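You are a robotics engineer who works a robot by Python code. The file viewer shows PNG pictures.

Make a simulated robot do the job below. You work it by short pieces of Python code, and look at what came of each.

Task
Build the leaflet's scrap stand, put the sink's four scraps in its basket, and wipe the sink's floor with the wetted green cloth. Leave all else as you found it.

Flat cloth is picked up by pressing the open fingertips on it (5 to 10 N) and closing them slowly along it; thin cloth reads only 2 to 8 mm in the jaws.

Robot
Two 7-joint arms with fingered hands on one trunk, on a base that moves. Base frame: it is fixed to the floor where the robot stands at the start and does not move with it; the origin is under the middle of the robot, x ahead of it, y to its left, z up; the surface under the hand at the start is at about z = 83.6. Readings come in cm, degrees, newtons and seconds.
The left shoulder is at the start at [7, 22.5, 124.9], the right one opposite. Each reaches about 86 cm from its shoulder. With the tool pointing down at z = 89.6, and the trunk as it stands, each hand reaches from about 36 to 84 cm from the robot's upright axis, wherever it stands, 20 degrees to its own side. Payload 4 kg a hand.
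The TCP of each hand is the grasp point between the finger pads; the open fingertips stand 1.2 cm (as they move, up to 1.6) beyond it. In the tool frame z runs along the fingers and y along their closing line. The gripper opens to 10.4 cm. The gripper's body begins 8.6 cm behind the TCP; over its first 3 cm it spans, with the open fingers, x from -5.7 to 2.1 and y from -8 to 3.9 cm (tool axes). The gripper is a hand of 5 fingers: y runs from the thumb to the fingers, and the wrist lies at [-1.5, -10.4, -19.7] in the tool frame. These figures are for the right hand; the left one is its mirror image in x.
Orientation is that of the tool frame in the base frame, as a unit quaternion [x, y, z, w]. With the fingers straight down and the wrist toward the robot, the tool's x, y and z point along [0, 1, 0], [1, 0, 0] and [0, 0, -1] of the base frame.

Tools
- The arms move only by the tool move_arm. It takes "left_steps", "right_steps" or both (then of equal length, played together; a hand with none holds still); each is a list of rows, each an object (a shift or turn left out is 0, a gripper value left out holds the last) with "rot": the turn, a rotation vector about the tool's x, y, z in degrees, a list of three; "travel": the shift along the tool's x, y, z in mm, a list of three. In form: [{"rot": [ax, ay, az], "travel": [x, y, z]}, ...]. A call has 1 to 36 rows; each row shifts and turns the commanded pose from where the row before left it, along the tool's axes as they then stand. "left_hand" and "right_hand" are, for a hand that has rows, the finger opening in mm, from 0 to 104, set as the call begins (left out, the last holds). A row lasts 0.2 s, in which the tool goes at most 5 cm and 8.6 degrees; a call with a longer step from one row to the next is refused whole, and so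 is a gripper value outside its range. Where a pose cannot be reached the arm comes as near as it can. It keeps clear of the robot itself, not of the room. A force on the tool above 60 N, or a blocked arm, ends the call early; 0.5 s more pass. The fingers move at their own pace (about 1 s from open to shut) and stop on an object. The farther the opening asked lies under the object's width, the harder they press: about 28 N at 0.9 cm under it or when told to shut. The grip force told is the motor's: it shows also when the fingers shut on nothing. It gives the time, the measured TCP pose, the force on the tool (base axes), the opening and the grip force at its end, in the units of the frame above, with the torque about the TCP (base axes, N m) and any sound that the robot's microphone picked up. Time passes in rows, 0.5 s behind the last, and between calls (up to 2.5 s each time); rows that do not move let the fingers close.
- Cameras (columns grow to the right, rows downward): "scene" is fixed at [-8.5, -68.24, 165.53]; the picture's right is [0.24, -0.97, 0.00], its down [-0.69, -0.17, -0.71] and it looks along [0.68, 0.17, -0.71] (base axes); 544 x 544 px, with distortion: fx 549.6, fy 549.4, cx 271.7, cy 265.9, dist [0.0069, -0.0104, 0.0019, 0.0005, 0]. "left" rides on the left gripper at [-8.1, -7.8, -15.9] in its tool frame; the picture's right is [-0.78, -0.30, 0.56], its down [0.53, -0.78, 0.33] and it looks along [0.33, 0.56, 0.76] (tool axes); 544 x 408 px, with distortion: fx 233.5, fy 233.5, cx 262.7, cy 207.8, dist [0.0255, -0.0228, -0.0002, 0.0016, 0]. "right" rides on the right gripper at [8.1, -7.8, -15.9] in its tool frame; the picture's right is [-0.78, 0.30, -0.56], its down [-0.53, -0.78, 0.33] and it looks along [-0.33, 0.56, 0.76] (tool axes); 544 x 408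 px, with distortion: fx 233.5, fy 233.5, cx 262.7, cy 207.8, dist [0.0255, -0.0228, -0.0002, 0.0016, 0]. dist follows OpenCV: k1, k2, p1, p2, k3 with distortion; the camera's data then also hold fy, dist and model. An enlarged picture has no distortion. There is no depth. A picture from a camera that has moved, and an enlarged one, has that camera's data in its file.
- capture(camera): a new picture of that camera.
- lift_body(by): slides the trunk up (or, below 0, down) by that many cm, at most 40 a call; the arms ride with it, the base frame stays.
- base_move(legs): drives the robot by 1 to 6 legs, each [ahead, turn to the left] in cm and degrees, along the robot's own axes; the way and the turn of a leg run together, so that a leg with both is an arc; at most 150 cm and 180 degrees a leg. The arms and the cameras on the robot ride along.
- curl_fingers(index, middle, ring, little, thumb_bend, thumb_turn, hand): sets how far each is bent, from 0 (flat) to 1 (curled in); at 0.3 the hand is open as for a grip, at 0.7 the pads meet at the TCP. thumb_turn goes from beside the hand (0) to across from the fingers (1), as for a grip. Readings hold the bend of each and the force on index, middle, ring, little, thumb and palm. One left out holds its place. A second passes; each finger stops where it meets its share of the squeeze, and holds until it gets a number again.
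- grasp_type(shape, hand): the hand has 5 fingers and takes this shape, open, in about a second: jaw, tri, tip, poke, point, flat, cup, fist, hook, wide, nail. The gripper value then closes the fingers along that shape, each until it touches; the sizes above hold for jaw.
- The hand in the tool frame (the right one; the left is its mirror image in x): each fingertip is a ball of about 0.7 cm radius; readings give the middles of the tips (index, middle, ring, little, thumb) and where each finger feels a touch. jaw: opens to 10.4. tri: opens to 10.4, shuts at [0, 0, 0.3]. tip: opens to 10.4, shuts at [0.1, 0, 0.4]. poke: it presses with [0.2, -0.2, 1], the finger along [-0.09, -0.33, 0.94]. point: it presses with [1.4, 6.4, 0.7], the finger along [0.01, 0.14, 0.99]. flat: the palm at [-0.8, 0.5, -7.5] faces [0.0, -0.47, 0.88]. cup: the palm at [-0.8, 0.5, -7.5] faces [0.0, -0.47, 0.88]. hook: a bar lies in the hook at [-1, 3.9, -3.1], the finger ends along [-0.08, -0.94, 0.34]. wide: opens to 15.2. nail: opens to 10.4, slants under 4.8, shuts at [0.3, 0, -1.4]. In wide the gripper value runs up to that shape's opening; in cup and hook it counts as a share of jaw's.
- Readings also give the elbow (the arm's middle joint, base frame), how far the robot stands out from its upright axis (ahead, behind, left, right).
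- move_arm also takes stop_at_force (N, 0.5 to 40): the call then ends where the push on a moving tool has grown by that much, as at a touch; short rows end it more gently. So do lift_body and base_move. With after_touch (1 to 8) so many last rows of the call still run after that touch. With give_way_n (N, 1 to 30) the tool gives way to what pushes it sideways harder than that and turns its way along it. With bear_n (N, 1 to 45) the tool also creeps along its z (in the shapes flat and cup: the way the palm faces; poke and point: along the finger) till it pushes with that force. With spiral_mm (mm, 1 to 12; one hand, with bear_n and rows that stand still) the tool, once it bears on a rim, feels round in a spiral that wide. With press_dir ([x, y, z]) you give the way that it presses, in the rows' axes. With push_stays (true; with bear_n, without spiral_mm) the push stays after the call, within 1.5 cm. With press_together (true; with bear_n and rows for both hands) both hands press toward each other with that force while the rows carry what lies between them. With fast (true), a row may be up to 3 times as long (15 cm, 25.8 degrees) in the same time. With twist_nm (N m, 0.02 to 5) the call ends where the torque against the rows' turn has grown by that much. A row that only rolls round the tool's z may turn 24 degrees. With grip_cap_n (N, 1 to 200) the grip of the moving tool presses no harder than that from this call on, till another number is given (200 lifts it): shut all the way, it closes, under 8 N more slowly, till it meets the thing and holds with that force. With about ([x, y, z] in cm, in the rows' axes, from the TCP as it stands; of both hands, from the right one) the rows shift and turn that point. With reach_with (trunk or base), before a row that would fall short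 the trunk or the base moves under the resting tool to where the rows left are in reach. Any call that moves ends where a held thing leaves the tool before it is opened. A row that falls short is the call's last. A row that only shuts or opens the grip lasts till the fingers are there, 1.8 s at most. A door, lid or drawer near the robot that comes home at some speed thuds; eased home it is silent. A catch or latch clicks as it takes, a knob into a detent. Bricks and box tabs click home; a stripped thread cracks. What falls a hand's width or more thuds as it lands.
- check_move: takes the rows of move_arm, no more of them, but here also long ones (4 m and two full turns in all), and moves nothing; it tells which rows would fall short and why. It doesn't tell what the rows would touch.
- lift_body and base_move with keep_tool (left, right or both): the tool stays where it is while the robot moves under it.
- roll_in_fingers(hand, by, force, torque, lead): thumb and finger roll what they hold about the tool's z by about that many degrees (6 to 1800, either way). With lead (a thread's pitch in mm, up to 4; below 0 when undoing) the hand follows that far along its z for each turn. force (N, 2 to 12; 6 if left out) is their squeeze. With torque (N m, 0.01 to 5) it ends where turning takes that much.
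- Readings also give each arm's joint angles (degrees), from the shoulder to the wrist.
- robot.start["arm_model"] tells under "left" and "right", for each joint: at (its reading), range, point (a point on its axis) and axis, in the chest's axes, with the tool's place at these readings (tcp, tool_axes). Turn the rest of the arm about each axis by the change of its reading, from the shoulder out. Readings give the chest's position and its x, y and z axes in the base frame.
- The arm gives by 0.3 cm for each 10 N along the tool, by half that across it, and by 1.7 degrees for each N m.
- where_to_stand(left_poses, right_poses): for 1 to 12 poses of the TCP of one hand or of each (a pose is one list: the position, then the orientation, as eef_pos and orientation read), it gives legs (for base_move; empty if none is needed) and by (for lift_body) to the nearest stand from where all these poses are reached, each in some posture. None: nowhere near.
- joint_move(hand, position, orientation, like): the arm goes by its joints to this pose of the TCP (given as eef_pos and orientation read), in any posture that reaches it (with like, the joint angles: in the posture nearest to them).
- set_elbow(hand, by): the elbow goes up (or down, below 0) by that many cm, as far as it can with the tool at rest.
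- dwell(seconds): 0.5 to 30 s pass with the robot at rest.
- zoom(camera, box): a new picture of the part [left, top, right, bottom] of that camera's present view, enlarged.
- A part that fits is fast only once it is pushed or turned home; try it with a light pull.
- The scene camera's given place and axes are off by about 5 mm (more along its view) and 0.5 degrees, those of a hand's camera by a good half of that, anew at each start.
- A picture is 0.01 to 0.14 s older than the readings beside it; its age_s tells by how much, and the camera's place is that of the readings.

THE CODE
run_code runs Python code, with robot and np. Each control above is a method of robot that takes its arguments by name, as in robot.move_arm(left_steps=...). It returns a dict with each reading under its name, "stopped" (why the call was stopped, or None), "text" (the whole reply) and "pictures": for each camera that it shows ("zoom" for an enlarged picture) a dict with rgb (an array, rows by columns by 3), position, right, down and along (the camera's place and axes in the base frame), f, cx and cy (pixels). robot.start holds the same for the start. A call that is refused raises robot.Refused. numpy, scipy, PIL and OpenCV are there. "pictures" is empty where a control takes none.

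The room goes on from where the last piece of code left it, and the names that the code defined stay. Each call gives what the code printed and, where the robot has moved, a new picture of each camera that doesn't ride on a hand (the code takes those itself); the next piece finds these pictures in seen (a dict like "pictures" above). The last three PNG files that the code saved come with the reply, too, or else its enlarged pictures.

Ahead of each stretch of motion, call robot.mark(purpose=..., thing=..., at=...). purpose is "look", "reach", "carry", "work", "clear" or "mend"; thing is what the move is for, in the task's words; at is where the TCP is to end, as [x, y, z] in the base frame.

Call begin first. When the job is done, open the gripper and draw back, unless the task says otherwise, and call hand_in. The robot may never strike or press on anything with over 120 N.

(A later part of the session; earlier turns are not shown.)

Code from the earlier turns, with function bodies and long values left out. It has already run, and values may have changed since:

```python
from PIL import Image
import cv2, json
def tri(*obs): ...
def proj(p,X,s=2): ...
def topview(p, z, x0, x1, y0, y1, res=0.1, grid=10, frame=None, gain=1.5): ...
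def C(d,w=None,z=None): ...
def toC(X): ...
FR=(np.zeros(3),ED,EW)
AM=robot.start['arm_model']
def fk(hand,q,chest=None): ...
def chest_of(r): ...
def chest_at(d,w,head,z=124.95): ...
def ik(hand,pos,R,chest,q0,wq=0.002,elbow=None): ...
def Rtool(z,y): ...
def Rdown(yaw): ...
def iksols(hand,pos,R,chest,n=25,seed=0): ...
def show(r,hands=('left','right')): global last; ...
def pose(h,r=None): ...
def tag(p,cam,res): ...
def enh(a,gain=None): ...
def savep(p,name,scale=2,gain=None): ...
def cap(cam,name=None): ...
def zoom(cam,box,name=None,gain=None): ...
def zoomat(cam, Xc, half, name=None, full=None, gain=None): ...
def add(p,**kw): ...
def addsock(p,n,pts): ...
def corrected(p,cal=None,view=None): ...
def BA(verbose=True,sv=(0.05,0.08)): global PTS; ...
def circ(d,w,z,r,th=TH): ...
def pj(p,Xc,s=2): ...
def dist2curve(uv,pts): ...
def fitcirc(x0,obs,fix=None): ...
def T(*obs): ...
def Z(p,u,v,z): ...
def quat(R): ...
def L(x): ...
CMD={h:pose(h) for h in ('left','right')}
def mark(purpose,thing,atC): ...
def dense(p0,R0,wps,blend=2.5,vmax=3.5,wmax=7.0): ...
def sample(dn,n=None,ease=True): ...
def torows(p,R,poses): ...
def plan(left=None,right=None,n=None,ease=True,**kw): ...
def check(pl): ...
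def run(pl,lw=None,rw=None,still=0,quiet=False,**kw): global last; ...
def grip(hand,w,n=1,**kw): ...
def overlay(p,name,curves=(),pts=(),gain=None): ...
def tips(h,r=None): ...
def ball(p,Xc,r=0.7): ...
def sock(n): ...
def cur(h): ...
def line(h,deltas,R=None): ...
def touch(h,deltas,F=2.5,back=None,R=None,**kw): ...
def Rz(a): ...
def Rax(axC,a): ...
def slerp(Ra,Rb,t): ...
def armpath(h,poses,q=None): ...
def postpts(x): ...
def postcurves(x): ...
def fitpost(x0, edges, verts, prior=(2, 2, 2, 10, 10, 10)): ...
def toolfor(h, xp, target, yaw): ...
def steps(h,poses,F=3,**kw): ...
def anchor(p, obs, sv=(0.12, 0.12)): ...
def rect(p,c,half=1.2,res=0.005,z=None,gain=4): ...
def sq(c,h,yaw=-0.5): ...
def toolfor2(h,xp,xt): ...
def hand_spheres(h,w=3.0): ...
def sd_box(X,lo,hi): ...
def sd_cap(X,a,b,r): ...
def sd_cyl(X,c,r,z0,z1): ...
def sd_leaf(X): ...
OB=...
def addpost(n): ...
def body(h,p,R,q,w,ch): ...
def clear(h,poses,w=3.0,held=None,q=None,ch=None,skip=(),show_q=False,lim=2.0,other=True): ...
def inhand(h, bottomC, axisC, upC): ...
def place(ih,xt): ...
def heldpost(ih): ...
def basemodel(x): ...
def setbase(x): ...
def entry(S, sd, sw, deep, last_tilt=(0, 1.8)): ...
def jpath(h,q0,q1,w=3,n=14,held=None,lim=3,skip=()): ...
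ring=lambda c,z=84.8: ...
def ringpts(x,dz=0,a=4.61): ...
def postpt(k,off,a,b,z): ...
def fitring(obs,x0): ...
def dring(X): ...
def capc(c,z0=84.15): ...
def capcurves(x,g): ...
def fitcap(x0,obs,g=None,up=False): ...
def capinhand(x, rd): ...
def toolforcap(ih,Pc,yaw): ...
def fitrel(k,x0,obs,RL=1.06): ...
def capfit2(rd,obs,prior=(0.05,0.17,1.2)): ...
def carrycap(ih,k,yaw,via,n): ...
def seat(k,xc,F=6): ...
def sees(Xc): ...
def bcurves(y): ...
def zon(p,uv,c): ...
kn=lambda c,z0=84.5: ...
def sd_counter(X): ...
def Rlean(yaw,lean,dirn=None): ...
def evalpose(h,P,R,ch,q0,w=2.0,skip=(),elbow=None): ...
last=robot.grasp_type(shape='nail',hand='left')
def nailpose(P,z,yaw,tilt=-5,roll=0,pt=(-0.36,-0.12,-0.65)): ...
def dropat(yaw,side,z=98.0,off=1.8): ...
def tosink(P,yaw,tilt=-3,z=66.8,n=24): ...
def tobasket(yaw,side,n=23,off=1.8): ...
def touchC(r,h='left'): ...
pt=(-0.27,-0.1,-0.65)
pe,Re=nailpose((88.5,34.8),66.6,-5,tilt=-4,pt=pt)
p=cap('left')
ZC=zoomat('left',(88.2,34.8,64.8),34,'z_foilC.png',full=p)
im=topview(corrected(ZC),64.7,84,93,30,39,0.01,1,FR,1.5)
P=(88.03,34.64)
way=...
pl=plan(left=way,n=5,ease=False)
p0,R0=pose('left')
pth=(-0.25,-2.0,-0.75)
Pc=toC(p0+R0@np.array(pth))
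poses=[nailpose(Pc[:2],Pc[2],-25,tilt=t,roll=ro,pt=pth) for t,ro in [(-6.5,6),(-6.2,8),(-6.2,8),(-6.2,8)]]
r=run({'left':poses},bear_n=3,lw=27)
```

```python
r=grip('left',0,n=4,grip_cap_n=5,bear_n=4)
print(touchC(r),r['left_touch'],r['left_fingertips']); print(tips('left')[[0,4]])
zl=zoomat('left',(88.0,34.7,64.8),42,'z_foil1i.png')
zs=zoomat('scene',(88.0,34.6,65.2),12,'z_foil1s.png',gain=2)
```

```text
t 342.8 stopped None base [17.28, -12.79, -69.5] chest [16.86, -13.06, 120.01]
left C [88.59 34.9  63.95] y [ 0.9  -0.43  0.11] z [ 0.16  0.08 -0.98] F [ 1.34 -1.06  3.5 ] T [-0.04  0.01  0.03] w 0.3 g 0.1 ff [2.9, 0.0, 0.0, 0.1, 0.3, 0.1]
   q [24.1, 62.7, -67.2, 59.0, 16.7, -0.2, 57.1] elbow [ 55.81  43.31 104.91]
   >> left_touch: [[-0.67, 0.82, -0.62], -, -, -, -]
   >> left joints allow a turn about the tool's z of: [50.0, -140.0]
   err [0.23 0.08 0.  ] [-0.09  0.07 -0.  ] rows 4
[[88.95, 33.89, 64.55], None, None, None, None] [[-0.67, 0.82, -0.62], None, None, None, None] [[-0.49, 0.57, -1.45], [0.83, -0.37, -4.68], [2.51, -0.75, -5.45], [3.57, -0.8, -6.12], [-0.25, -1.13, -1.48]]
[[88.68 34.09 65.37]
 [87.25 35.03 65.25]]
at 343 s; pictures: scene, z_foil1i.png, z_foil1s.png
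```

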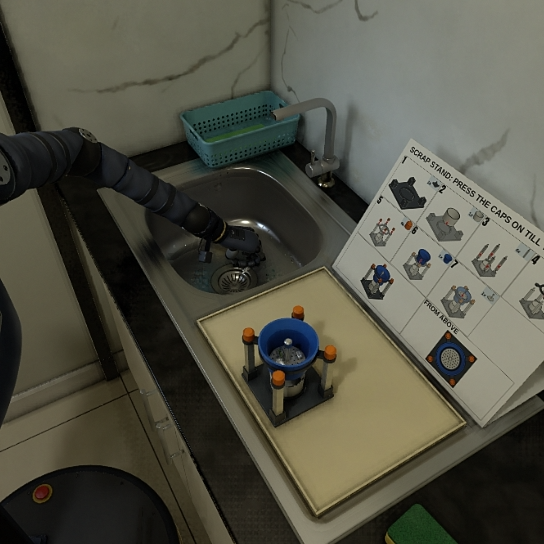

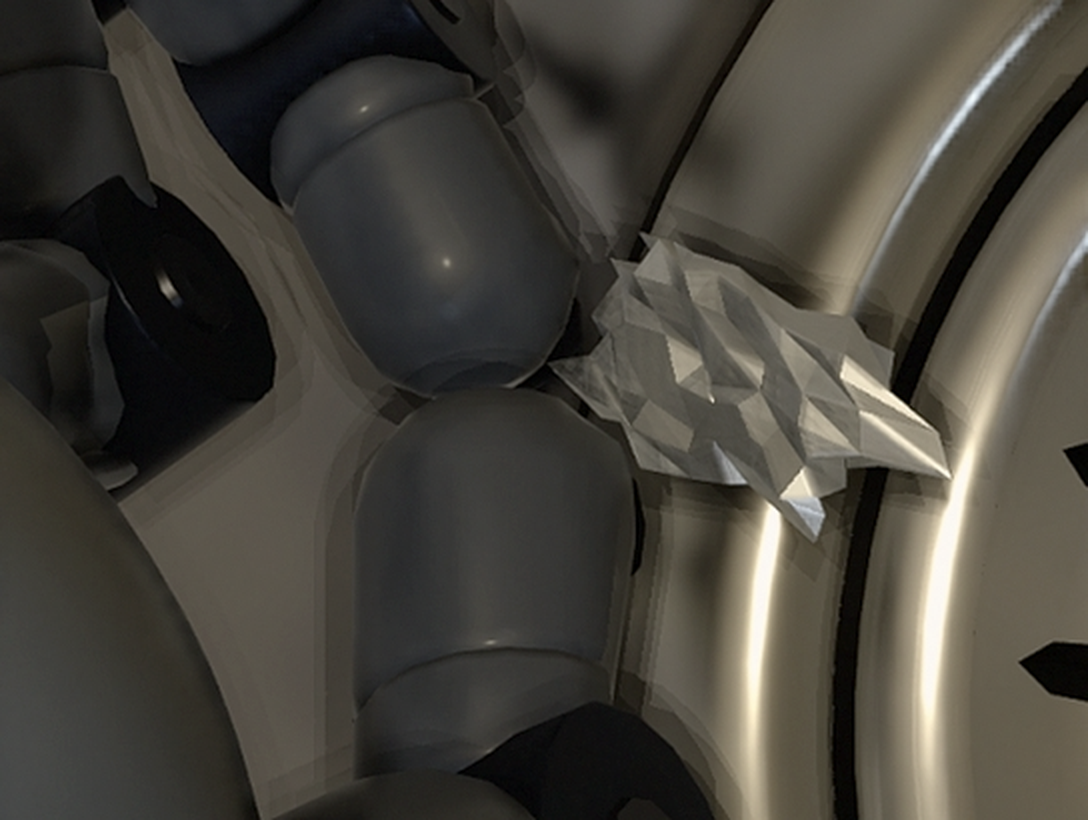

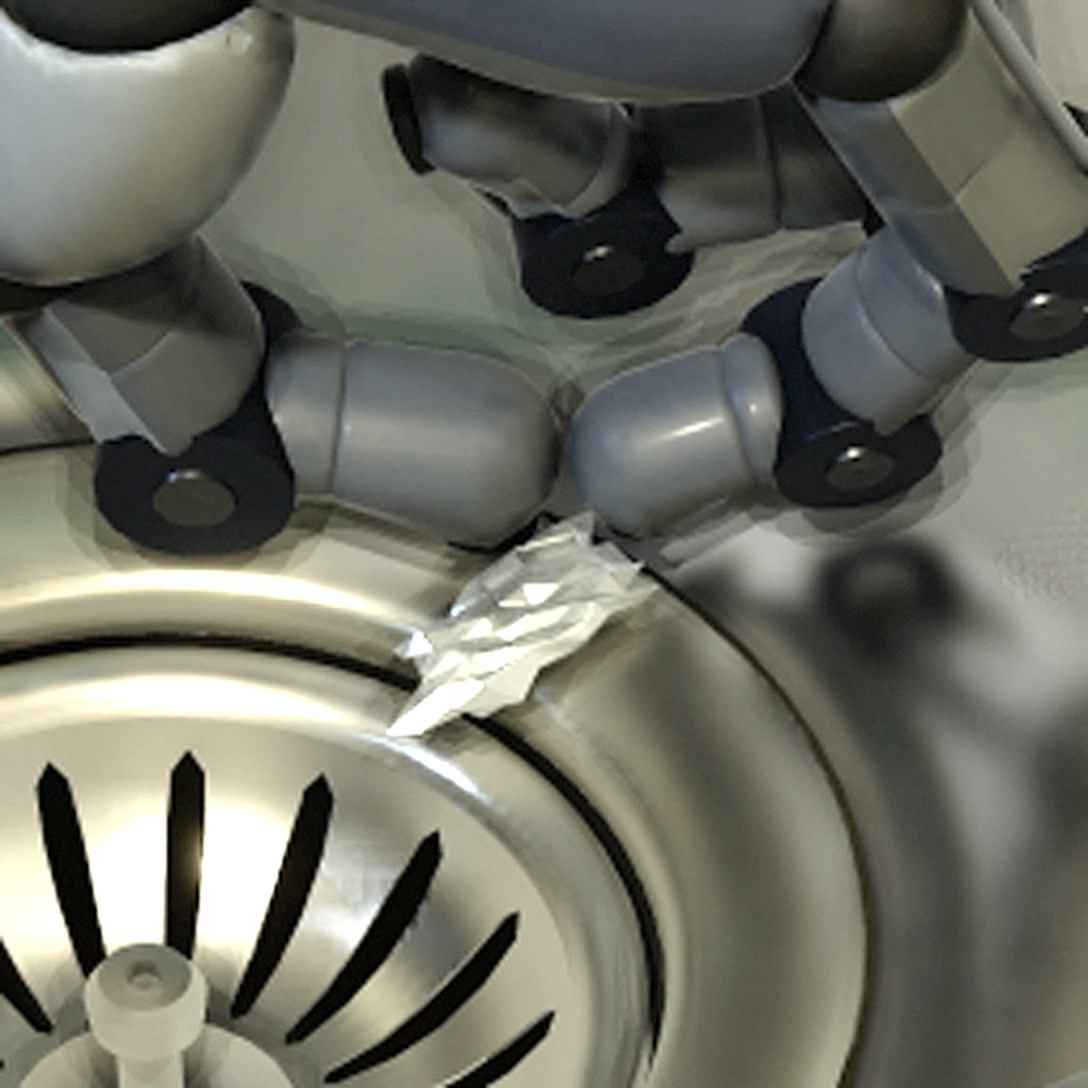

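```python
ZL=zl; ZS=zs
m={'tip':((951,478),(387,736)),'lobeL2':((814,541),(395,655)),'farL':((550,365),(530,522)),'farR':((638,232),(655,582)),'farMR':((611,258),(643,567)),'lobeR':((850,315),(527,701)),'nearR':((892,352),(485,719)),'sideL':((638,468),(478,573))}
for k,(a,b) in m.items():
    X,e=T((ZL,*a),(ZS,*b)); print(k,X,e,'R',round(np.hypot(*(X[:2]-[82.75,32.15])),2), Z(ZL,*a,64.5).round(2))
# heights of the drain's rings from both views
for nm,pa,pb in [('flange outer',[(765,5),(700,110),(650,225)],[(700,612),(790,705),(850,830)]),('gap',[(1085,85),(950,265),(875,470),(845,700)],[(10,660),(200,638),(350,660),(520,760),(620,890)])]:
    for z in (63.7,63.9,64.1,64.3,64.5):
        ra=[np.hypot(*(Z(ZL,u,v,z)[:2]-[82.75,32.15])) for u,v in pa]; rb=[np.hypot(*(Z(ZS,u,v,z)[:2]-[82.75,32.15])) for u,v in pb]
        print(nm,z,np.round(ra,2),np.round(rb,2))
im=topview(corrected(ZL),64.5,82,91,29,38,0.01,1,FR,1.5)
for t in tips('left')[[0,4]]:
    cv2.circle(im,(int((38-t[1])/0.01),int((91-t[0])/0.01)),70,(255,0,0),1)
cv2.circle(im,(int((38-32.15)/0.01),int((91-82.75)/0.01)),585,(0,255,255),1)
Image.fromarray(im).save('top_foil1.png')
```

```text
tip [85.41 33.05 64.65] [0.02, 0.02] R 2.8 [85.54 33.1  64.5 ]
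lobeL2 [85.89 33.8  64.68] [0.02, 0.02] R 3.55 [86.06 33.88 64.5 ]
farL [87.19 33.81 65.65] [0.09, 0.09] R 4.74 [88.41 34.32 64.5 ]
farR [88.   33.22 64.92] [0.01, 0.01] R 5.36 [88.39 33.34 64.5 ]
farMR [88.   33.42 64.96] [0.02, 0.02] R 5.4 [88.46 33.58 64.5 ]
lobeR [86.56 32.79 64.67] [0.0, 0.0] R 3.86 [86.7  32.83 64.5 ]
nearR [86.16 32.77 64.69] [0.01, 0.01] R 3.47 [86.32 32.82 64.5 ]
sideL [86.84 34.08 65.  ] [0.09, 0.09] R 4.53 [87.39 34.34 64.5 ]
flange outer 63.7 [6.55 6.56 6.5 ] [6.19 6.09 5.92]
flange outer 63.9 [6.35 6.36 6.3 ] [6.06 5.99 5.86]
flange outer 64.1 [6.16 6.16 6.1 ] [5.93 5.9  5.82]
flange outer 64.3 [5.96 5.96 5.9 ] [5.8  5.81 5.77]
flange outer 64.5 [5.77 5.76 5.7 ] [5.68 5.72 5.74]
gap 63.7 [4.22 4.21 4.12 4.04] [4.12 4.15 4.14 3.97 3.93]
gap 63.9 [4.07 4.05 3.95 3.88] [3.93 3.95 3.97 3.84 3.89]
gap 64.1 [3.92 3.89 3.78 3.72] [3.74 3.76 3.79 3.73 3.85]
gap 64.3 [3.78 3.72 3.62 3.56] [3.56 3.56 3.62 3.62 3.82]
gap 64.5 [3.63 3.56 3.45 3.4 ] [3.37 3.37 3.44 3.52 3.8 ]
at 343 s; pictures: top_foil1.png
```

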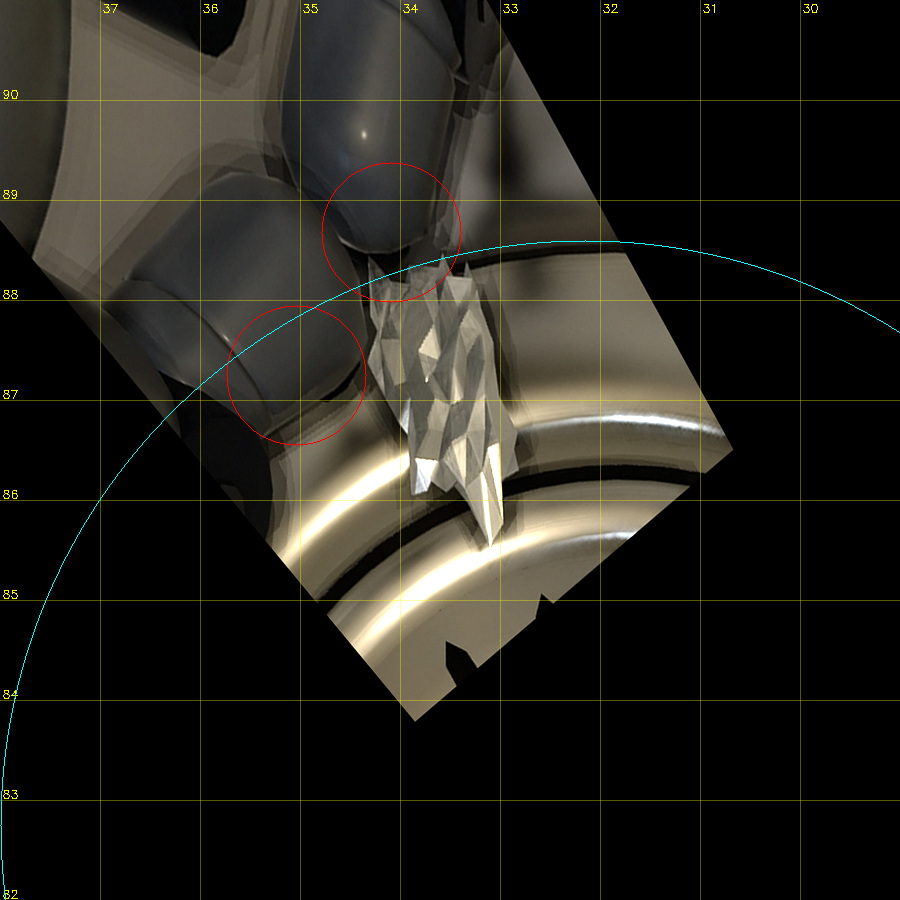

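```python
p=cap('left'); ZL=zoomat('left',(86.3,33.4,64.5),42,'z_foil1i.png',full=p)
ZS=zoomat('scene',(86.0,33.4,64.8),14,'z_foil1s.png',gain=2)
print(p.keys())
```

```text
dict_keys(['position', 'right', 'down', 'along', 'f', 'cx', 'cy', 'fy', 'dist', 'model', 'age_s', 'rgb', 'cam', 'tool', 'view'])
at 343 s; pictures: z_foil1i.png, z_foil1s.png
```

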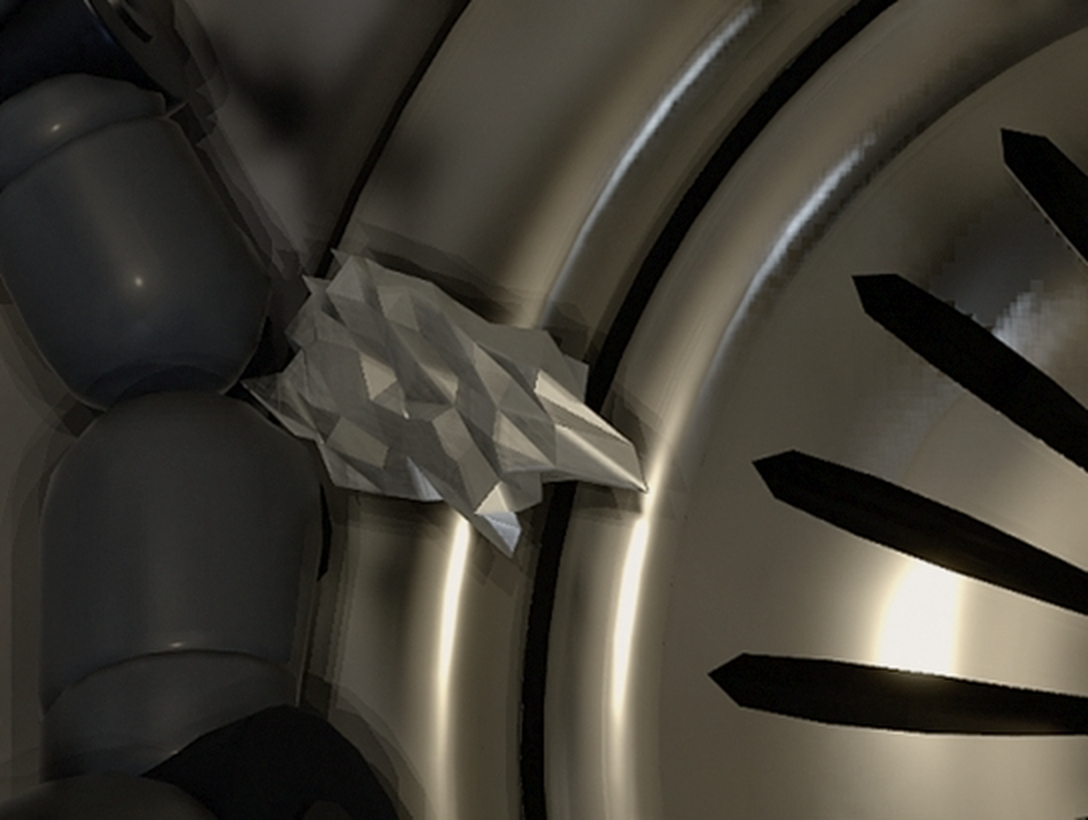

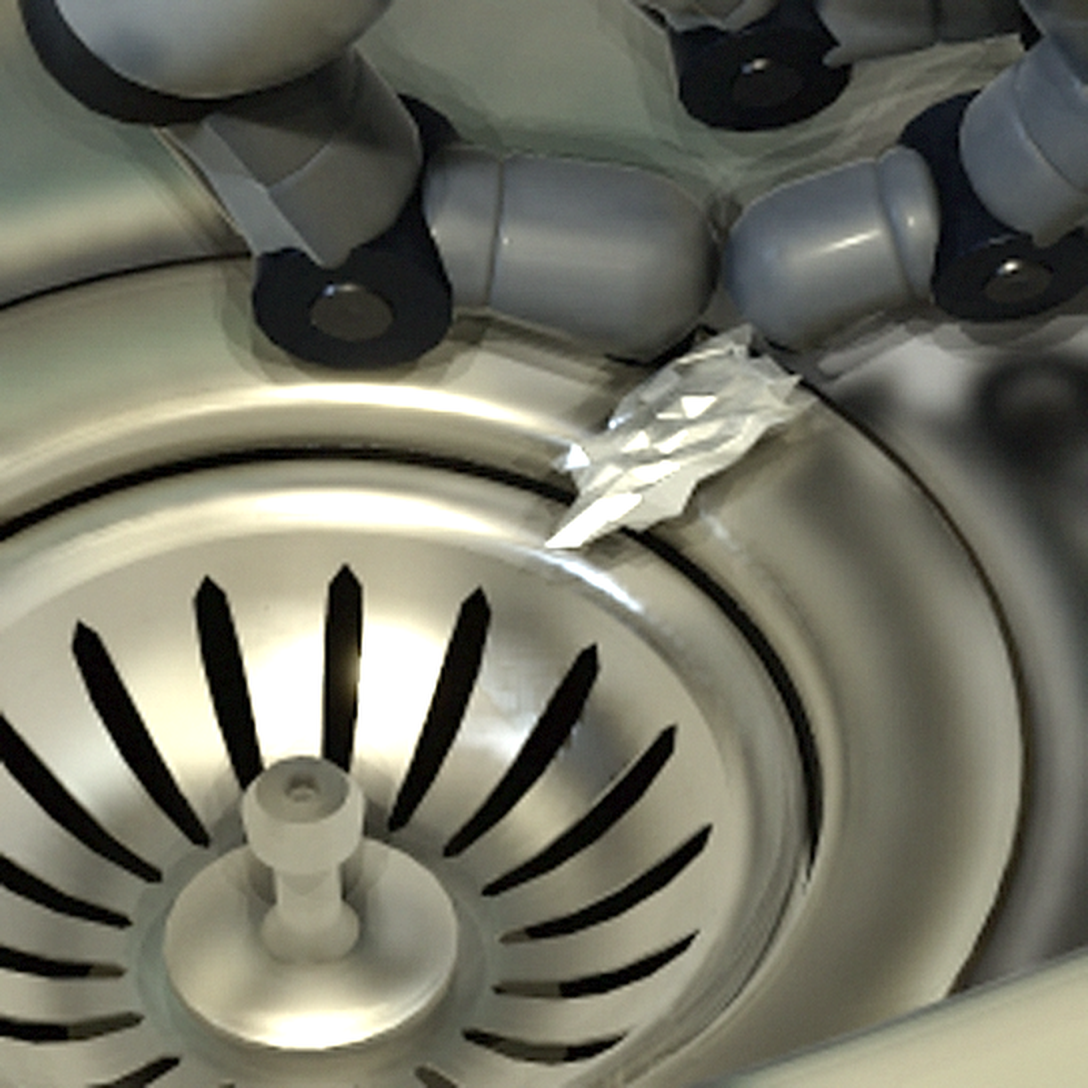

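```python
print(AM['left']['range'])
p0,R0=pose('left'); CMD['left']=(p0,CMD['left'][1])
for yaw,ro in [(85,0),(95,0),(102,0),(95,-8),(102,-8),(102,-14)]:
    pe,Re=nailpose((86.7,33.4),66.8,yaw,tilt=-4,roll=ro,pt=pt); pf,_=nailpose((86.7,33.4),64.4,yaw,tilt=-4,roll=ro,pt=pt)
    pm,Rm=nailpose((87.6,34.2),67.2,-10,tilt=-5,roll=4,pt=pt)
    pl=plan(left=[(toC(pm),Rm),(toC(pe),Re),(toC(pf),Re)])
    print('yaw',yaw,ro,len(pl['left'])); check(pl); clear('left',pl['left'],w=2.2,show_q=50,lim=3)
```

```text
[[-66.0, 170.0], [-23.0, 147.0], [-147.0, 147.0], [2.0, 144.0], [-164.0, 164.0], [-115.0, 115.0], [-172.0, 172.0]]
yaw 85 0 19
every row is in reach
left fingertips at the last pose, as now bent (base frame): [[85.3, -37.4, 65.1], [83.7, -37.1, 68.3], [82.4, -36.0, 69.1], [81.5, -35.3, 69.8], [84.1, -38.1, 65.1]]
0 [88.5 34.8 64.3] [ 24.  63. -67.  60.  18.  -2.  58.] 0.0 0.0 elb [ 56.  43. 105.]
18 [86.4 33.6 63.8] [ 29.  36. -37.  48.  12. -82. 119.] 0.0 0.0 elb [58. 31. 97.]
clearances<3: {('counter', 'tip'): (-2.0, 18), ('counter', 'fing'): (-0.2, 18), ('counter', 'thumb'): (-0.5, 18), ('counter', 'forearm'): (2.5, 7), ('counter', 'cam'): (2.9, 18), ('counter', 'ring'): (2.3, 18), ('counter', 'little'): (2.9, 18)}
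yaw 95 0 20
every row is in reach
left fingertips at the last pose, as now bent (base frame): [[85.3, -37.3, 65.0], [83.7, -37.3, 68.3], [82.2, -36.5, 69.1], [81.2, -35.9, 69.8], [84.2, -38.2, 65.1]]
0 [88.5 34.8 64.3] [ 24.  63. -67.  60.  18.  -2.  58.] 0.0 0.0 elb [ 55.  43. 105.]
19 [86.4 33.5 63.8] [ 34.  32. -36.  39.  12. -84. 123.] 0.0 0.0 elb [59. 28. 97.]
clearances<3: {('counter', 'tip'): (-2.0, 19), ('counter', 'fing'): (-0.2, 19), ('counter', 'thumb'): (-0.5, 19), ('counter', 'forearm'): (2.5, 7), ('counter', 'cam'): (1.3, 19), ('counter', 'ring'): (2.3, 19), ('counter', 'little'): (2.9, 19)}
yaw 102 0 21
every row is in reach
left fingertips at the last pose, as now bent (base frame): [[85.2, -37.3, 65.1], [83.6, -37.5, 68.3], [82.0, -36.8, 69.1], [81.0, -36.4, 69.8], [84.3, -38.3, 65.1]]
0 [88.5 34.8 64.3] [ 24.  63. -67.  60.  18.  -2.  58.] 0.0 0.0 elb [ 55.  43. 105.]
20 [86.4 33.5 63.8] [ 38.  29. -35.  30.  12. -85. 126.] 0.0 0.0 elb [61. 26. 98.]
clearances<3: {('counter', 'tip'): (-2.0, 20), ('counter', 'fing'): (-0.2, 20), ('counter', 'thumb'): (-0.5, 20), ('counter', 'forearm'): (2.5, 7), ('counter', 'cam'): (0.3, 20), ('counter', 'ring'): (2.3, 20), ('counter', 'little'): (2.9, 20)}
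yaw 95 -8 20
every row is in reach
left fingertips at the last pose, as now bent (base frame): [[85.2, -37.2, 65.1], [83.3, -37.0, 68.1], [81.7, -36.1, 68.7], [80.7, -35.4, 69.2], [84.1, -38.2, 65.0]]
0 [88.5 34.8 64.3] [ 24.  63. -67.  60.  18.  -2.  58.] 0.0 0.0 elb [ 55.  43. 105.]
19 [86.5 33.5 63.7] [ 27.  34. -31.  49.   6. -84. 130.] 0.0 0.0 elb [57. 30. 96.]
clearances<3: {('counter', 'tip'): (-2.0, 19), ('counter', 'fing'): (-0.4, 19), ('counter', 'thumb'): (-0.5, 19), ('counter', 'forearm'): (1.5, 19), ('counter', 'ring'): (1.8, 19), ('counter', 'little'): (2.2, 19)}
yaw 102 -8 21
every row is in reach
left fingertips at the last pose, as now bent (base frame): [[85.1, -37.2, 65.1], [83.2, -37.2, 68.1], [81.5, -36.5, 68.7], [80.4, -35.9, 69.2], [84.2, -38.3, 65.1]]
0 [88.5 34.8 64.3] [ 24.  63. -67.  60.  18.  -2.  58.] 0.0 0.0 elb [ 55.  43. 105.]
20 [86.5 33.5 63.7] [ 30.  31. -30.  43.   6. -85. 133.] 0.0 0.0 elb [58. 29. 96.]
clearances<3: {('counter', 'tip'): (-2.0, 20), ('counter', 'fing'): (-0.4, 20), ('counter', 'thumb'): (-0.5, 20), ('counter', 'forearm'): (1.6, 9), ('counter', 'cam'): (2.6, 20), ('counter', 'ring'): (1.8, 20), ('counter', 'little'): (2.2, 20)}
yaw 102 -14 21
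every row is in reach
left fingertips at the last pose, as now bent (base frame): [[85.0, -37.1, 65.1], [82.9, -36.9, 67.9], [81.1, -36.2, 68.2], [80.0, -35.6, 68.7], [84.1, -38.2, 65.0]]
0 [88.5 34.8 64.3] [ 24.  63. -67.  60.  18.  -2.  58.] 0.0 0.0 elb [ 55.  43. 105.]
20 [86.6 33.5 63.7] [ 25.  31. -26.  49.   0. -84. 138.] 0.0 0.0 elb [56. 29. 95.]
clearances<3: {('counter', 'tip'): (-2.1, 20), ('counter', 'fing'): (-0.5, 20), ('counter', 'thumb'): (-0.5, 20), ('counter', 'forearm'): (0.6, 20), ('counter', 'ring'): (1.5, 20), ('counter', 'little'): (1.6, 20)}
at 343 s; pictures: scene
```

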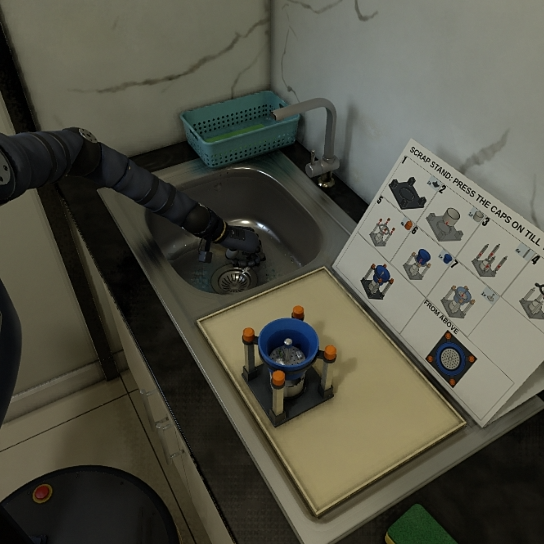

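```python
mark('mend','scrap',(86.5,33.5,63.8))
pm,Rm=nailpose((87.9,34.5),66.6,-23,tilt=-6,roll=6,pt=pt); pe,Re=nailpose((87.0,33.6),67.4,20,tilt=-4,roll=0,pt=pt)
pl=plan(left=[(toC(pm),Rm),(toC(pe),Re)]); print(len(pl['left'])); clear('left',pl['left'],w=2.2,show_q=3,lim=3)
r=run(pl,lw=22)
p=cap('left'); ZD=zoomat('left',(86.3,33.4,64.5),42,'z_foilD.png',full=p)
ZS=zoomat('scene',(86.0,33.4,64.8),14,'z_foil1s.png',gain=2)
clear('left',[pose('left')],w=2.2,lim=6)
```

```text
9
0 [88.4 34.8 64.8] [ 25.  64. -69.  61.  18.  -1.  58.] 0.0 0.0 elb [ 56.  43. 106.]
3 [87.7 34.4 66.3] [ 15.  65. -53.  71.  14. -19.  72.] 0.0 0.0 elb [ 54.  45. 105.]
6 [87.2 34.  66.6] [ 13.  62. -47.  75.  13. -36.  85.] 0.0 0.0 elb [ 53.  44. 104.]
8 [87.  33.9 66.8] [ 13.  61. -45.  76.  13. -42.  89.] 0.0 0.0 elb [ 53.  44. 103.]
clearances<3: {('counter', 'tip'): (-1.0, 0), ('counter', 'fing'): (0.8, 0), ('counter', 'thumb'): (0.5, 0), ('counter', 'forearm'): (2.8, 5)}
t 345.2 stopped None base [17.28, -12.79, -69.4] chest [16.9, -13.06, 120.01]
left C [86.91 33.95 66.53] y [0.94 0.34 0.07] z [ 0.07  0.02 -1.  ] F [0.35 0.35 0.  ] T [-0.01 -0.01  0.  ] w 2.26 g 0.0 ff [0.1, 0.1, 0.1, 0.0, 0.0, 0.1]
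   q [8.9, 59.1, -38.9, 76.7, 12.7, -42.6, 85.3] elbow [ 52.57  44.28 102.47]
   >> left joints allow a turn about the tool's z of: [40.0, -110.0]
   err [-0.13  0.04 -0.23] [-0.32  0.01 -0.02] rows 9
clearances<6: {('counter', 'tip'): (0.8, 0), ('counter', 'fing'): (2.6, 0), ('counter', 'thumb'): (2.3, 0), ('counter', 'ring'): (5.1, 0), ('counter', 'little'): (5.6, 0), ('counter', 'wrist'): (5.7, 0), ('counter', 'forearm'): (2.3, 0)}
at 345 s; pictures: scene, z_foilD.png, z_foil1s.png
```

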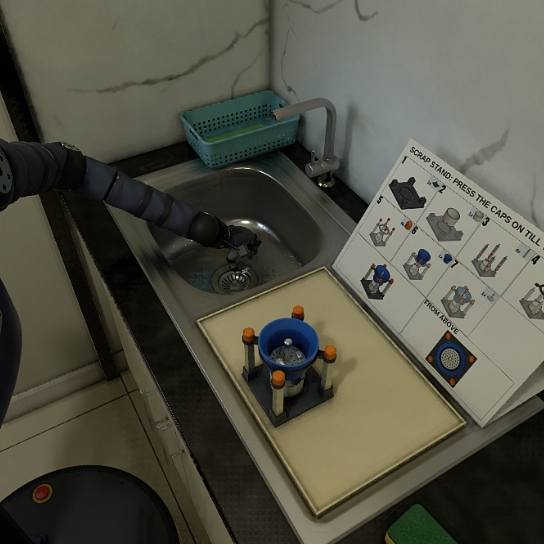

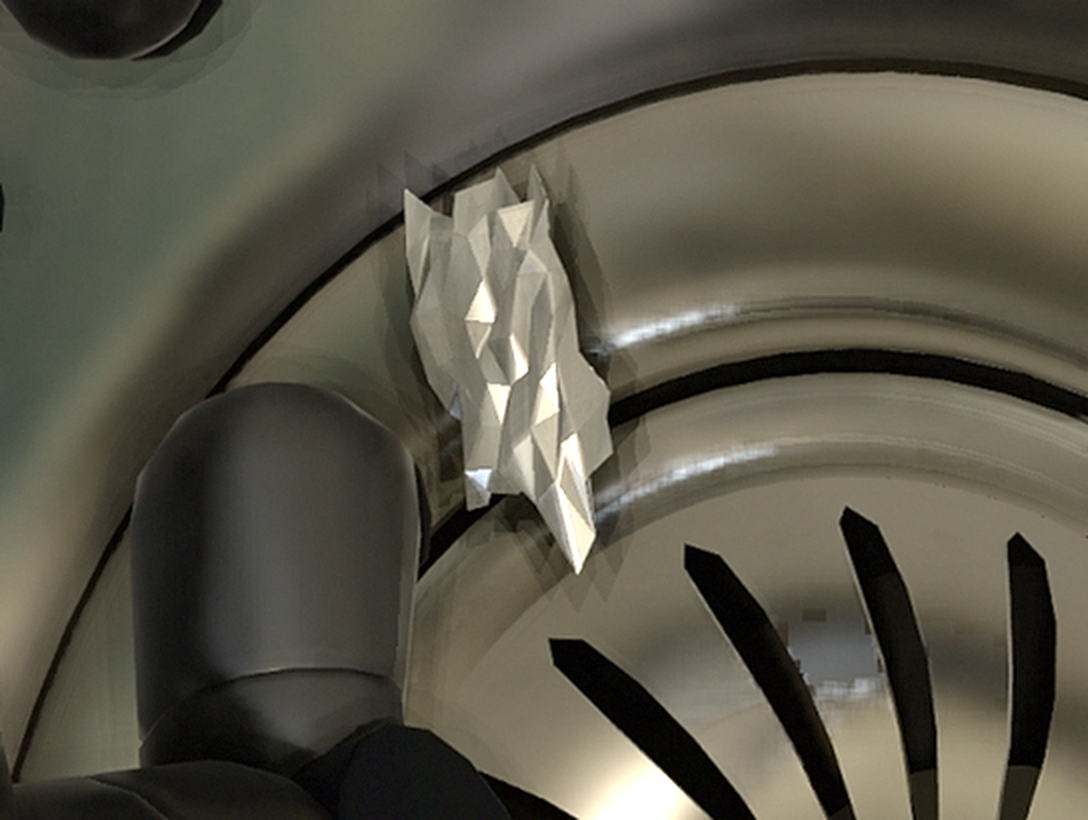

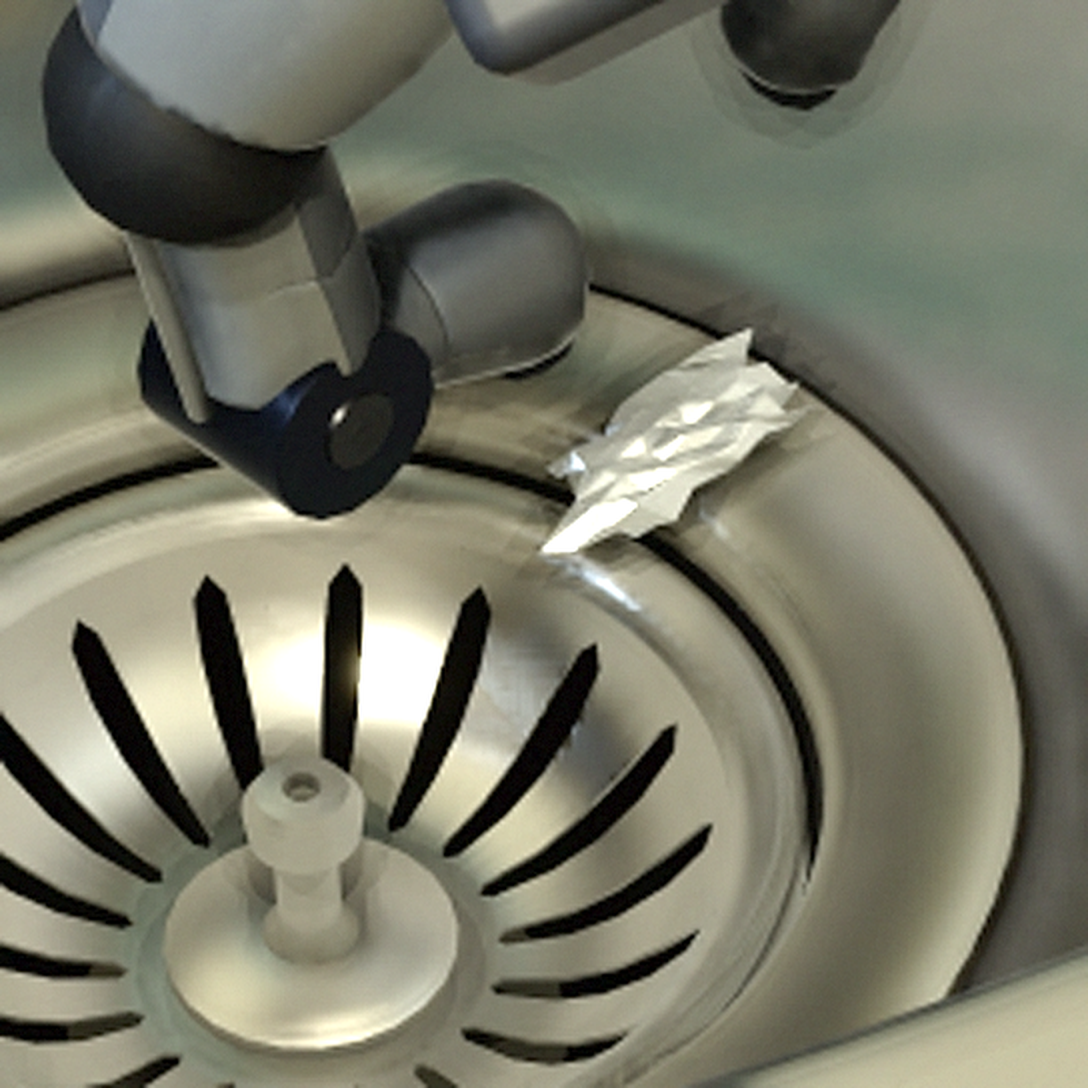

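```python
m={'tip':((577,574),(541,554)),'lobeL2':((469,510),(548,470)),'farL':((405,189),(750,329)),'farR':((533,165),(806,405)),'farMR':((499,168),(798,384)),'lobeR':((611,392),(680,519)),'nearR':((612,453),(638,537))}
FV={}
for k,(a,b) in m.items():
    X,e=T((ZD,*a),(ZS,*b)); FV[k]=X; print(k,X,e,'R',round(np.hypot(*(X[:2]-[82.75,32.15])),2))
for nm,pa,pb in [('flange outer',[(60,660),(250,352),(600,116),(880,65),(1080,100)],[(10,302),(650,305),(900,470),(1020,720)]),('gap',[(430,555),(640,405),(850,360),(1080,418)],[(10,522),(150,470),(470,467),(720,590),(810,790)])]:
    for z in (63.5,63.7,63.9,64.1,64.3,64.5):
        ra=[np.hypot(*(Z(ZD,u,v,z)[:2]-[82.75,32.15])) for u,v in pa]; rb=[np.hypot(*(Z(ZS,u,v,z)[:2]-[82.75,32.15])) for u,v in pb]
        print(nm,z,np.round(ra,2),np.round(rb,2))
for k,(a,b) in {'slot1':((552,640),(484,588)),'slot2':((686,546),(597,645)),'slot3':((846,507),(674,727)),'slot4':((1018,533),(712,825))}.items():
    X,e=T((ZD,*a),(ZS,*b)); print(k,X,e,'R',round(np.hypot(*(X[:2]-[82.75,32.15])),2))
ch=chest_of(last)
for yaw,ro in [(95,-6),(102,-8)]:
    pf,Rf=nailpose((86.7,33.4),64.4,yaw,tilt=-4,roll=ro,pt=pt)
    for ez in (97,100,103,106):
        try: print(yaw,ro,ez,evalpose('left',toC(pf),Rf,ch,np.array([35,40,-60,45,30,-80,125.]),elbow=ez))
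        except Exception as e: print('err',e); break
```

```text
tip [85.43 33.09 64.51] [0.04, 0.04] R 2.84
lobeL2 [85.87 33.78 64.66] [0.03, 0.03] R 3.52
farL [87.84 33.91 65.2 ] [0.04, 0.04] R 5.39
farR [87.87 32.99 65.11] [0.05, 0.05] R 5.18
farMR [87.92 33.25 65.09] [0.03, 0.03] R 5.28
lobeR [86.46 32.65 64.78] [0.02, 0.02] R 3.75
nearR [86.1  32.69 64.73] [0.02, 0.02] R 3.39
flange outer 63.5 [6.41 6.33 6.16 6.08 5.97] [6.7  6.56 6.23 5.84]
flange outer 63.7 [6.24 6.19 6.06 6.02 5.92] [6.51 6.38 6.1  5.81]
flange outer 63.9 [6.08 6.05 5.97 5.96 5.89] [6.32 6.2  5.99 5.78]
flange outer 64.1 [5.91 5.91 5.87 5.9  5.85] [6.13 6.03 5.87 5.76]
flange outer 64.3 [5.75 5.77 5.78 5.84 5.81] [5.94 5.85 5.76 5.75]
flange outer 64.5 [5.59 5.63 5.69 5.78 5.78] [5.76 5.68 5.66 5.74]
gap 63.5 [4.11 4.1  4.12 4.08] [4.42 4.4  4.3  4.22 4.03]
gap 63.7 [3.99 4.02 4.08 4.07] [4.25 4.21 4.11 4.11 4.02]
gap 63.9 [3.88 3.95 4.04 4.07] [4.08 4.02 3.93 4.   4.02]
gap 64.1 [3.77 3.87 4.   4.07] [3.92 3.83 3.75 3.9  4.03]
gap 64.3 [3.65 3.8  3.97 4.07] [3.76 3.64 3.57 3.8  4.05]
gap 64.5 [3.54 3.73 3.93 4.07] [3.61 3.46 3.39 3.72 4.07]
slot1 [85.24 33.83 63.55] [0.03, 0.03] R 3.01
slot2 [85.77 32.85 63.48] [0.03, 0.03] R 3.1
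slot3 [85.89 31.73 63.47] [0.04, 0.04] R 3.17
slot4 [85.62 30.6  63.48] [0.04, 0.04] R 3.26
95 -6 97 (array([ 31.68,  37.26, -45.2 ,  46.84,  17.89, -82.95, 133.19]), np.float64(0.0), (3.0, 'counter', np.str_('cam')), array([59., 31., 98.]))
95 -6 100 (array([ 37.48,  40.58, -62.28,  46.85,  30.39, -80.52, 138.67]), np.float64(0.0), (3.0, 'counter', np.str_('cam')), array([ 60.,  32., 100.]))
95 -6 103 (array([ 44.27,  42.34, -79.72,  46.87,  42.27, -77.13, 143.37]), np.float64(0.0), (3.0, 'counter', np.str_('cam')), array([ 62.,  32., 102.]))
95 -6 106 (array([ 51.41,  42.5 , -97.17,  46.89,  53.76, -72.96, 147.25]), np.float64(0.0), (3.0, 'counter', np.str_('cam')), array([ 64.,  31., 104.]))
102 -8 97 (array([ 33.61,  35.33, -45.07,  42.72,  18.5 , -84.31, 138.3 ]), np.float64(0.0), (2.6, 'counter', np.str_('cam')), array([59., 30., 98.]))
102 -8 100 (array([ 39.04,  38.51, -62.61,  42.72,  32.03, -81.87, 143.5 ]), np.float64(0.0), (2.6, 'counter', np.str_('cam')), array([ 61.,  30., 100.]))
102 -8 103 (array([ 45.41,  40.17, -80.46,  42.74,  44.96, -78.43, 147.89]), np.float64(0.0), (2.6, 'counter', np.str_('cam')), array([ 62.,  30., 102.]))
102 -8 106 (array([ 52.01,  40.25, -98.1 ,  42.77,  57.4 , -74.26, 151.36]), np.float64(0.0), (2.6, 'counter', np.str_('cam')), array([ 64.,  30., 104.]))
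at 345 s; pictures: none, as the robot has not moved
```

```python
for k,(a,z) in {'tip':((577,574),64.1),'lobeL2':((469,510),64.27),'farL':((405,189),64.75),'farR':((533,165),64.62),'lobeR':((611,392),64.33),'nearR':((612,453),64.3),'sideL':((411,320),64.45)}.items():
    X=Z(ZD,*a,z); print(k,X.round(2),'R',round(np.hypot(*(X[:2]-[82.75,32.15])),2))
for yaw,ro in [(104,-14),(104,-17)]:
    pf,Rf=nailpose((86.9,33.4),64.3,yaw,tilt=-3,roll=ro,pt=pt)
    for ez in (95,98,101,104):
        q,e,b,el=evalpose('left',toC(pf),Rf,ch,np.array([35,40,-60,45,30,-80,125.]),elbow=ez)
        X,rad,nm,pts=body('left',pf,Rf,q,2.2,ch); dv=OB['counter'](X)-rad
        print(yaw,ro,ez,q.round(0),e,b,el,'forearm',round(min(d for d,n in zip(dv,nm) if n=='forearm'),1))
```

```text
tip [85.55 33.3  64.1 ] R 3.02
lobeL2 [85.99 33.99 64.27] R 3.73
farL [88.05 34.19 64.75] R 5.68
farR [88.1  33.27 64.62] R 5.47
lobeR [86.61 32.89 64.33] R 3.93
nearR [86.23 32.91 64.3 ] R 3.56
sideL [87.25 34.33 64.45] R 5.0
104 -14 95 [ 29.  34. -36.  47.   9. -84. 142.] 0.0 (1.7, 'counter', np.str_('forearm')) [58. 30. 96.] forearm 1.7
104 -14 98 [ 33.  38. -52.  47.  22. -82. 148.] 0.0 (3.2, 'counter', np.str_('forearm')) [59. 31. 98.] forearm 3.2
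104 -14 101 [ 40.  41. -70.  47.  34. -79. 154.] 0.0 (3.9, 'counter', np.str_('wrist')) [ 61.  31. 100.] forearm 4.8
104 -14 104 [ 47.  42. -87.  47.  46. -76. 158.] 0.0 (3.9, 'counter', np.str_('wrist')) [ 63.  31. 102.] forearm 5.5
104 -17 95 [ 27.  35. -37.  49.   8. -83. 146.] 0.0 (1.2, 'counter', np.str_('forearm')) [57. 31. 96.] forearm 1.2
104 -17 98 [ 32.  39. -54.  49.  21. -82. 152.] 0.0 (2.8, 'counter', np.str_('forearm')) [59. 32. 98.] forearm 2.8
104 -17 101 [ 39.  42. -71.  49.  33. -79. 158.] 0.0 (3.6, 'counter', np.str_('wrist')) [ 61.  32. 100.] forearm 4.4
104 -17 104 [ 46.  43. -88.  49.  44. -75. 162.] 0.0 (3.6, 'counter', np.str_('wrist')) [ 62.  32. 102.] forearm 5.3
at 345 s; pictures: none, as the robot has not moved
```

```python
r=robot.set_elbow(hand='left',by=6); last=r; show(r,('left',))
P=(86.79,33.57)
pe,Re=nailpose(P,66.2,104.5,tilt=-3,roll=-16,pt=pt)
pl=plan(left=[(toC(pe),Re)]); print(len(pl['left'])); check(pl); clear('left',pl['left'],w=2.2,show_q=4,lim=4)
```

```text
t 346.9 stopped None base [17.28, -12.79, -69.4] chest [16.9, -13.07, 120.03]
left C [86.92 33.93 66.53] y [0.94 0.34 0.07] z [ 0.07  0.02 -1.  ] F [-0.28  0.14  0.4 ] T [-0.01  0.02  0.  ] w 2.26 g 0.0 ff [0.1, 0.1, 0.0, 0.0, 0.0, 0.1]
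   q [39.1, 66.4, -86.5, 76.7, 13.8, -38.8, 109.8] elbow [ 57.64  43.4  108.62]
14
every row is in reach
left fingertips at the last pose, as now bent (base frame): [[85.8, -35.7, 66.9], [83.0, -36.8, 69.7], [81.2, -36.2, 69.9], [80.1, -35.6, 70.3], [83.8, -39.0, 66.8]]
0 [87.  33.9 66.7] [ 39.  66. -86.  76.  14. -41. 111.] 0.0 0.0 elb [ 58.  43. 108.]
4 [86.9 33.8 66.3] [ 38.  60. -81.  75.  19. -59. 128.] 0.0 0.0 elb [ 59.  41. 106.]
8 [86.8 33.8 65.9] [ 38.  53. -76.  67.  26. -73. 143.] 0.0 0.0 elb [ 60.  37. 103.]
12 [86.7 33.7 65.5] [ 39.  45. -70.  55.  33. -82. 156.] 0.0 0.0 elb [ 61.  34. 101.]
13 [86.7 33.7 65.5] [ 39.  44. -69.  54.  34. -83. 157.] 0.0 0.0 elb [ 61.  33. 101.]
clearances<4: {('counter', 'tip'): (-0.3, 13), ('counter', 'fing'): (1.2, 13), ('counter', 'thumb'): (1.3, 13), ('counter', 'forearm'): (4.0, 4), ('counter', 'ring'): (3.1, 13), ('counter', 'little'): (3.1, 13)}
at 347 s; pictures: scene
```

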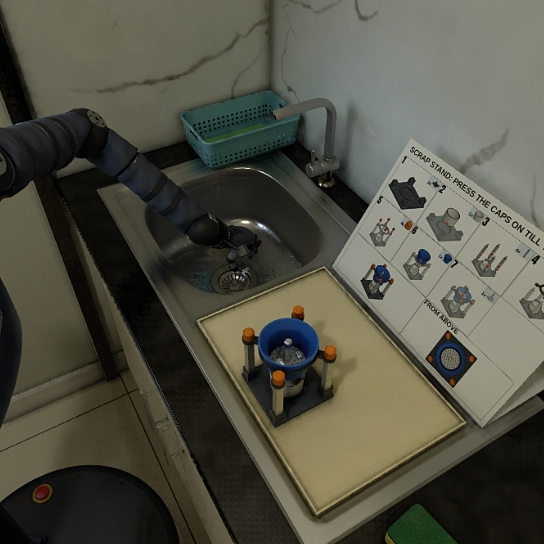

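```python
r=run(pl)
p=cap('left'); ZE=zoomat('left',(86.8,33.5,64.6),42,'z_foilE.png',full=p,gain=2)
clear('left',[pose('left')],w=2.2,lim=6)
im=topview(corrected(ZE),64.4,82,91,29,38,0.01,1,FR,2.0)
p0,R0=pose('left')
for t in np.array(r['left_fingertips'])[[0,4]]:
    X=toC(p0+R0@(t+np.array([0,0,0.75])))
    cv2.circle(im,(int((38-X[1])/0.01),int((91-X[0])/0.01)),55,(255,0,0),1); print(X)
cv2.circle(im,(int((38-32.15)/0.01),int((91-82.75)/0.01)),585,(0,255,255),1)
Image.fromarray(im).save('top_foil1.png')
```

```text
t 349.9 stopped None base [17.28, -12.79, -69.4] chest [17.06, -12.9, 119.99]
left C [86.54 33.81 65.43] y [-0.26  0.96  0.05] z [ 0.25  0.12 -0.96] F [-0.14 -0.28 -0.8 ] T [-0.01 -0.04 -0.02] w 2.26 g 0.1 ff [0.1, 0.0, 0.0, 0.1, 0.0, 0.0]
   q [38.8, 44.5, -68.6, 54.5, 33.7, -82.8, 157.1] elbow [ 60.54  33.54 101.01]
   >> left joints allow a turn about the tool's z of: [130.0, -60.0]
   err [-0.13  0.13 -0.08] [-0.27  0.26  0.28] rows 14
clearances<6: {('counter', 'tip'): (-0.4, 0), ('counter', 'fing'): (1.1, 0), ('counter', 'thumb'): (1.2, 0), ('counter', 'ring'): (3.0, 0), ('counter', 'little'): (3.1, 0), ('counter', 'palm'): (5.7, 0), ('counter', 'wrist'): (4.2, 0), ('counter', 'cam'): (4.7, 0), ('counter', 'forearm'): (5.6, 0)}
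[86.13 35.52 66.16]
[87.09 31.86 66.11]
at 350 s; pictures: scene, z_foilE.png, top_foil1.png
```

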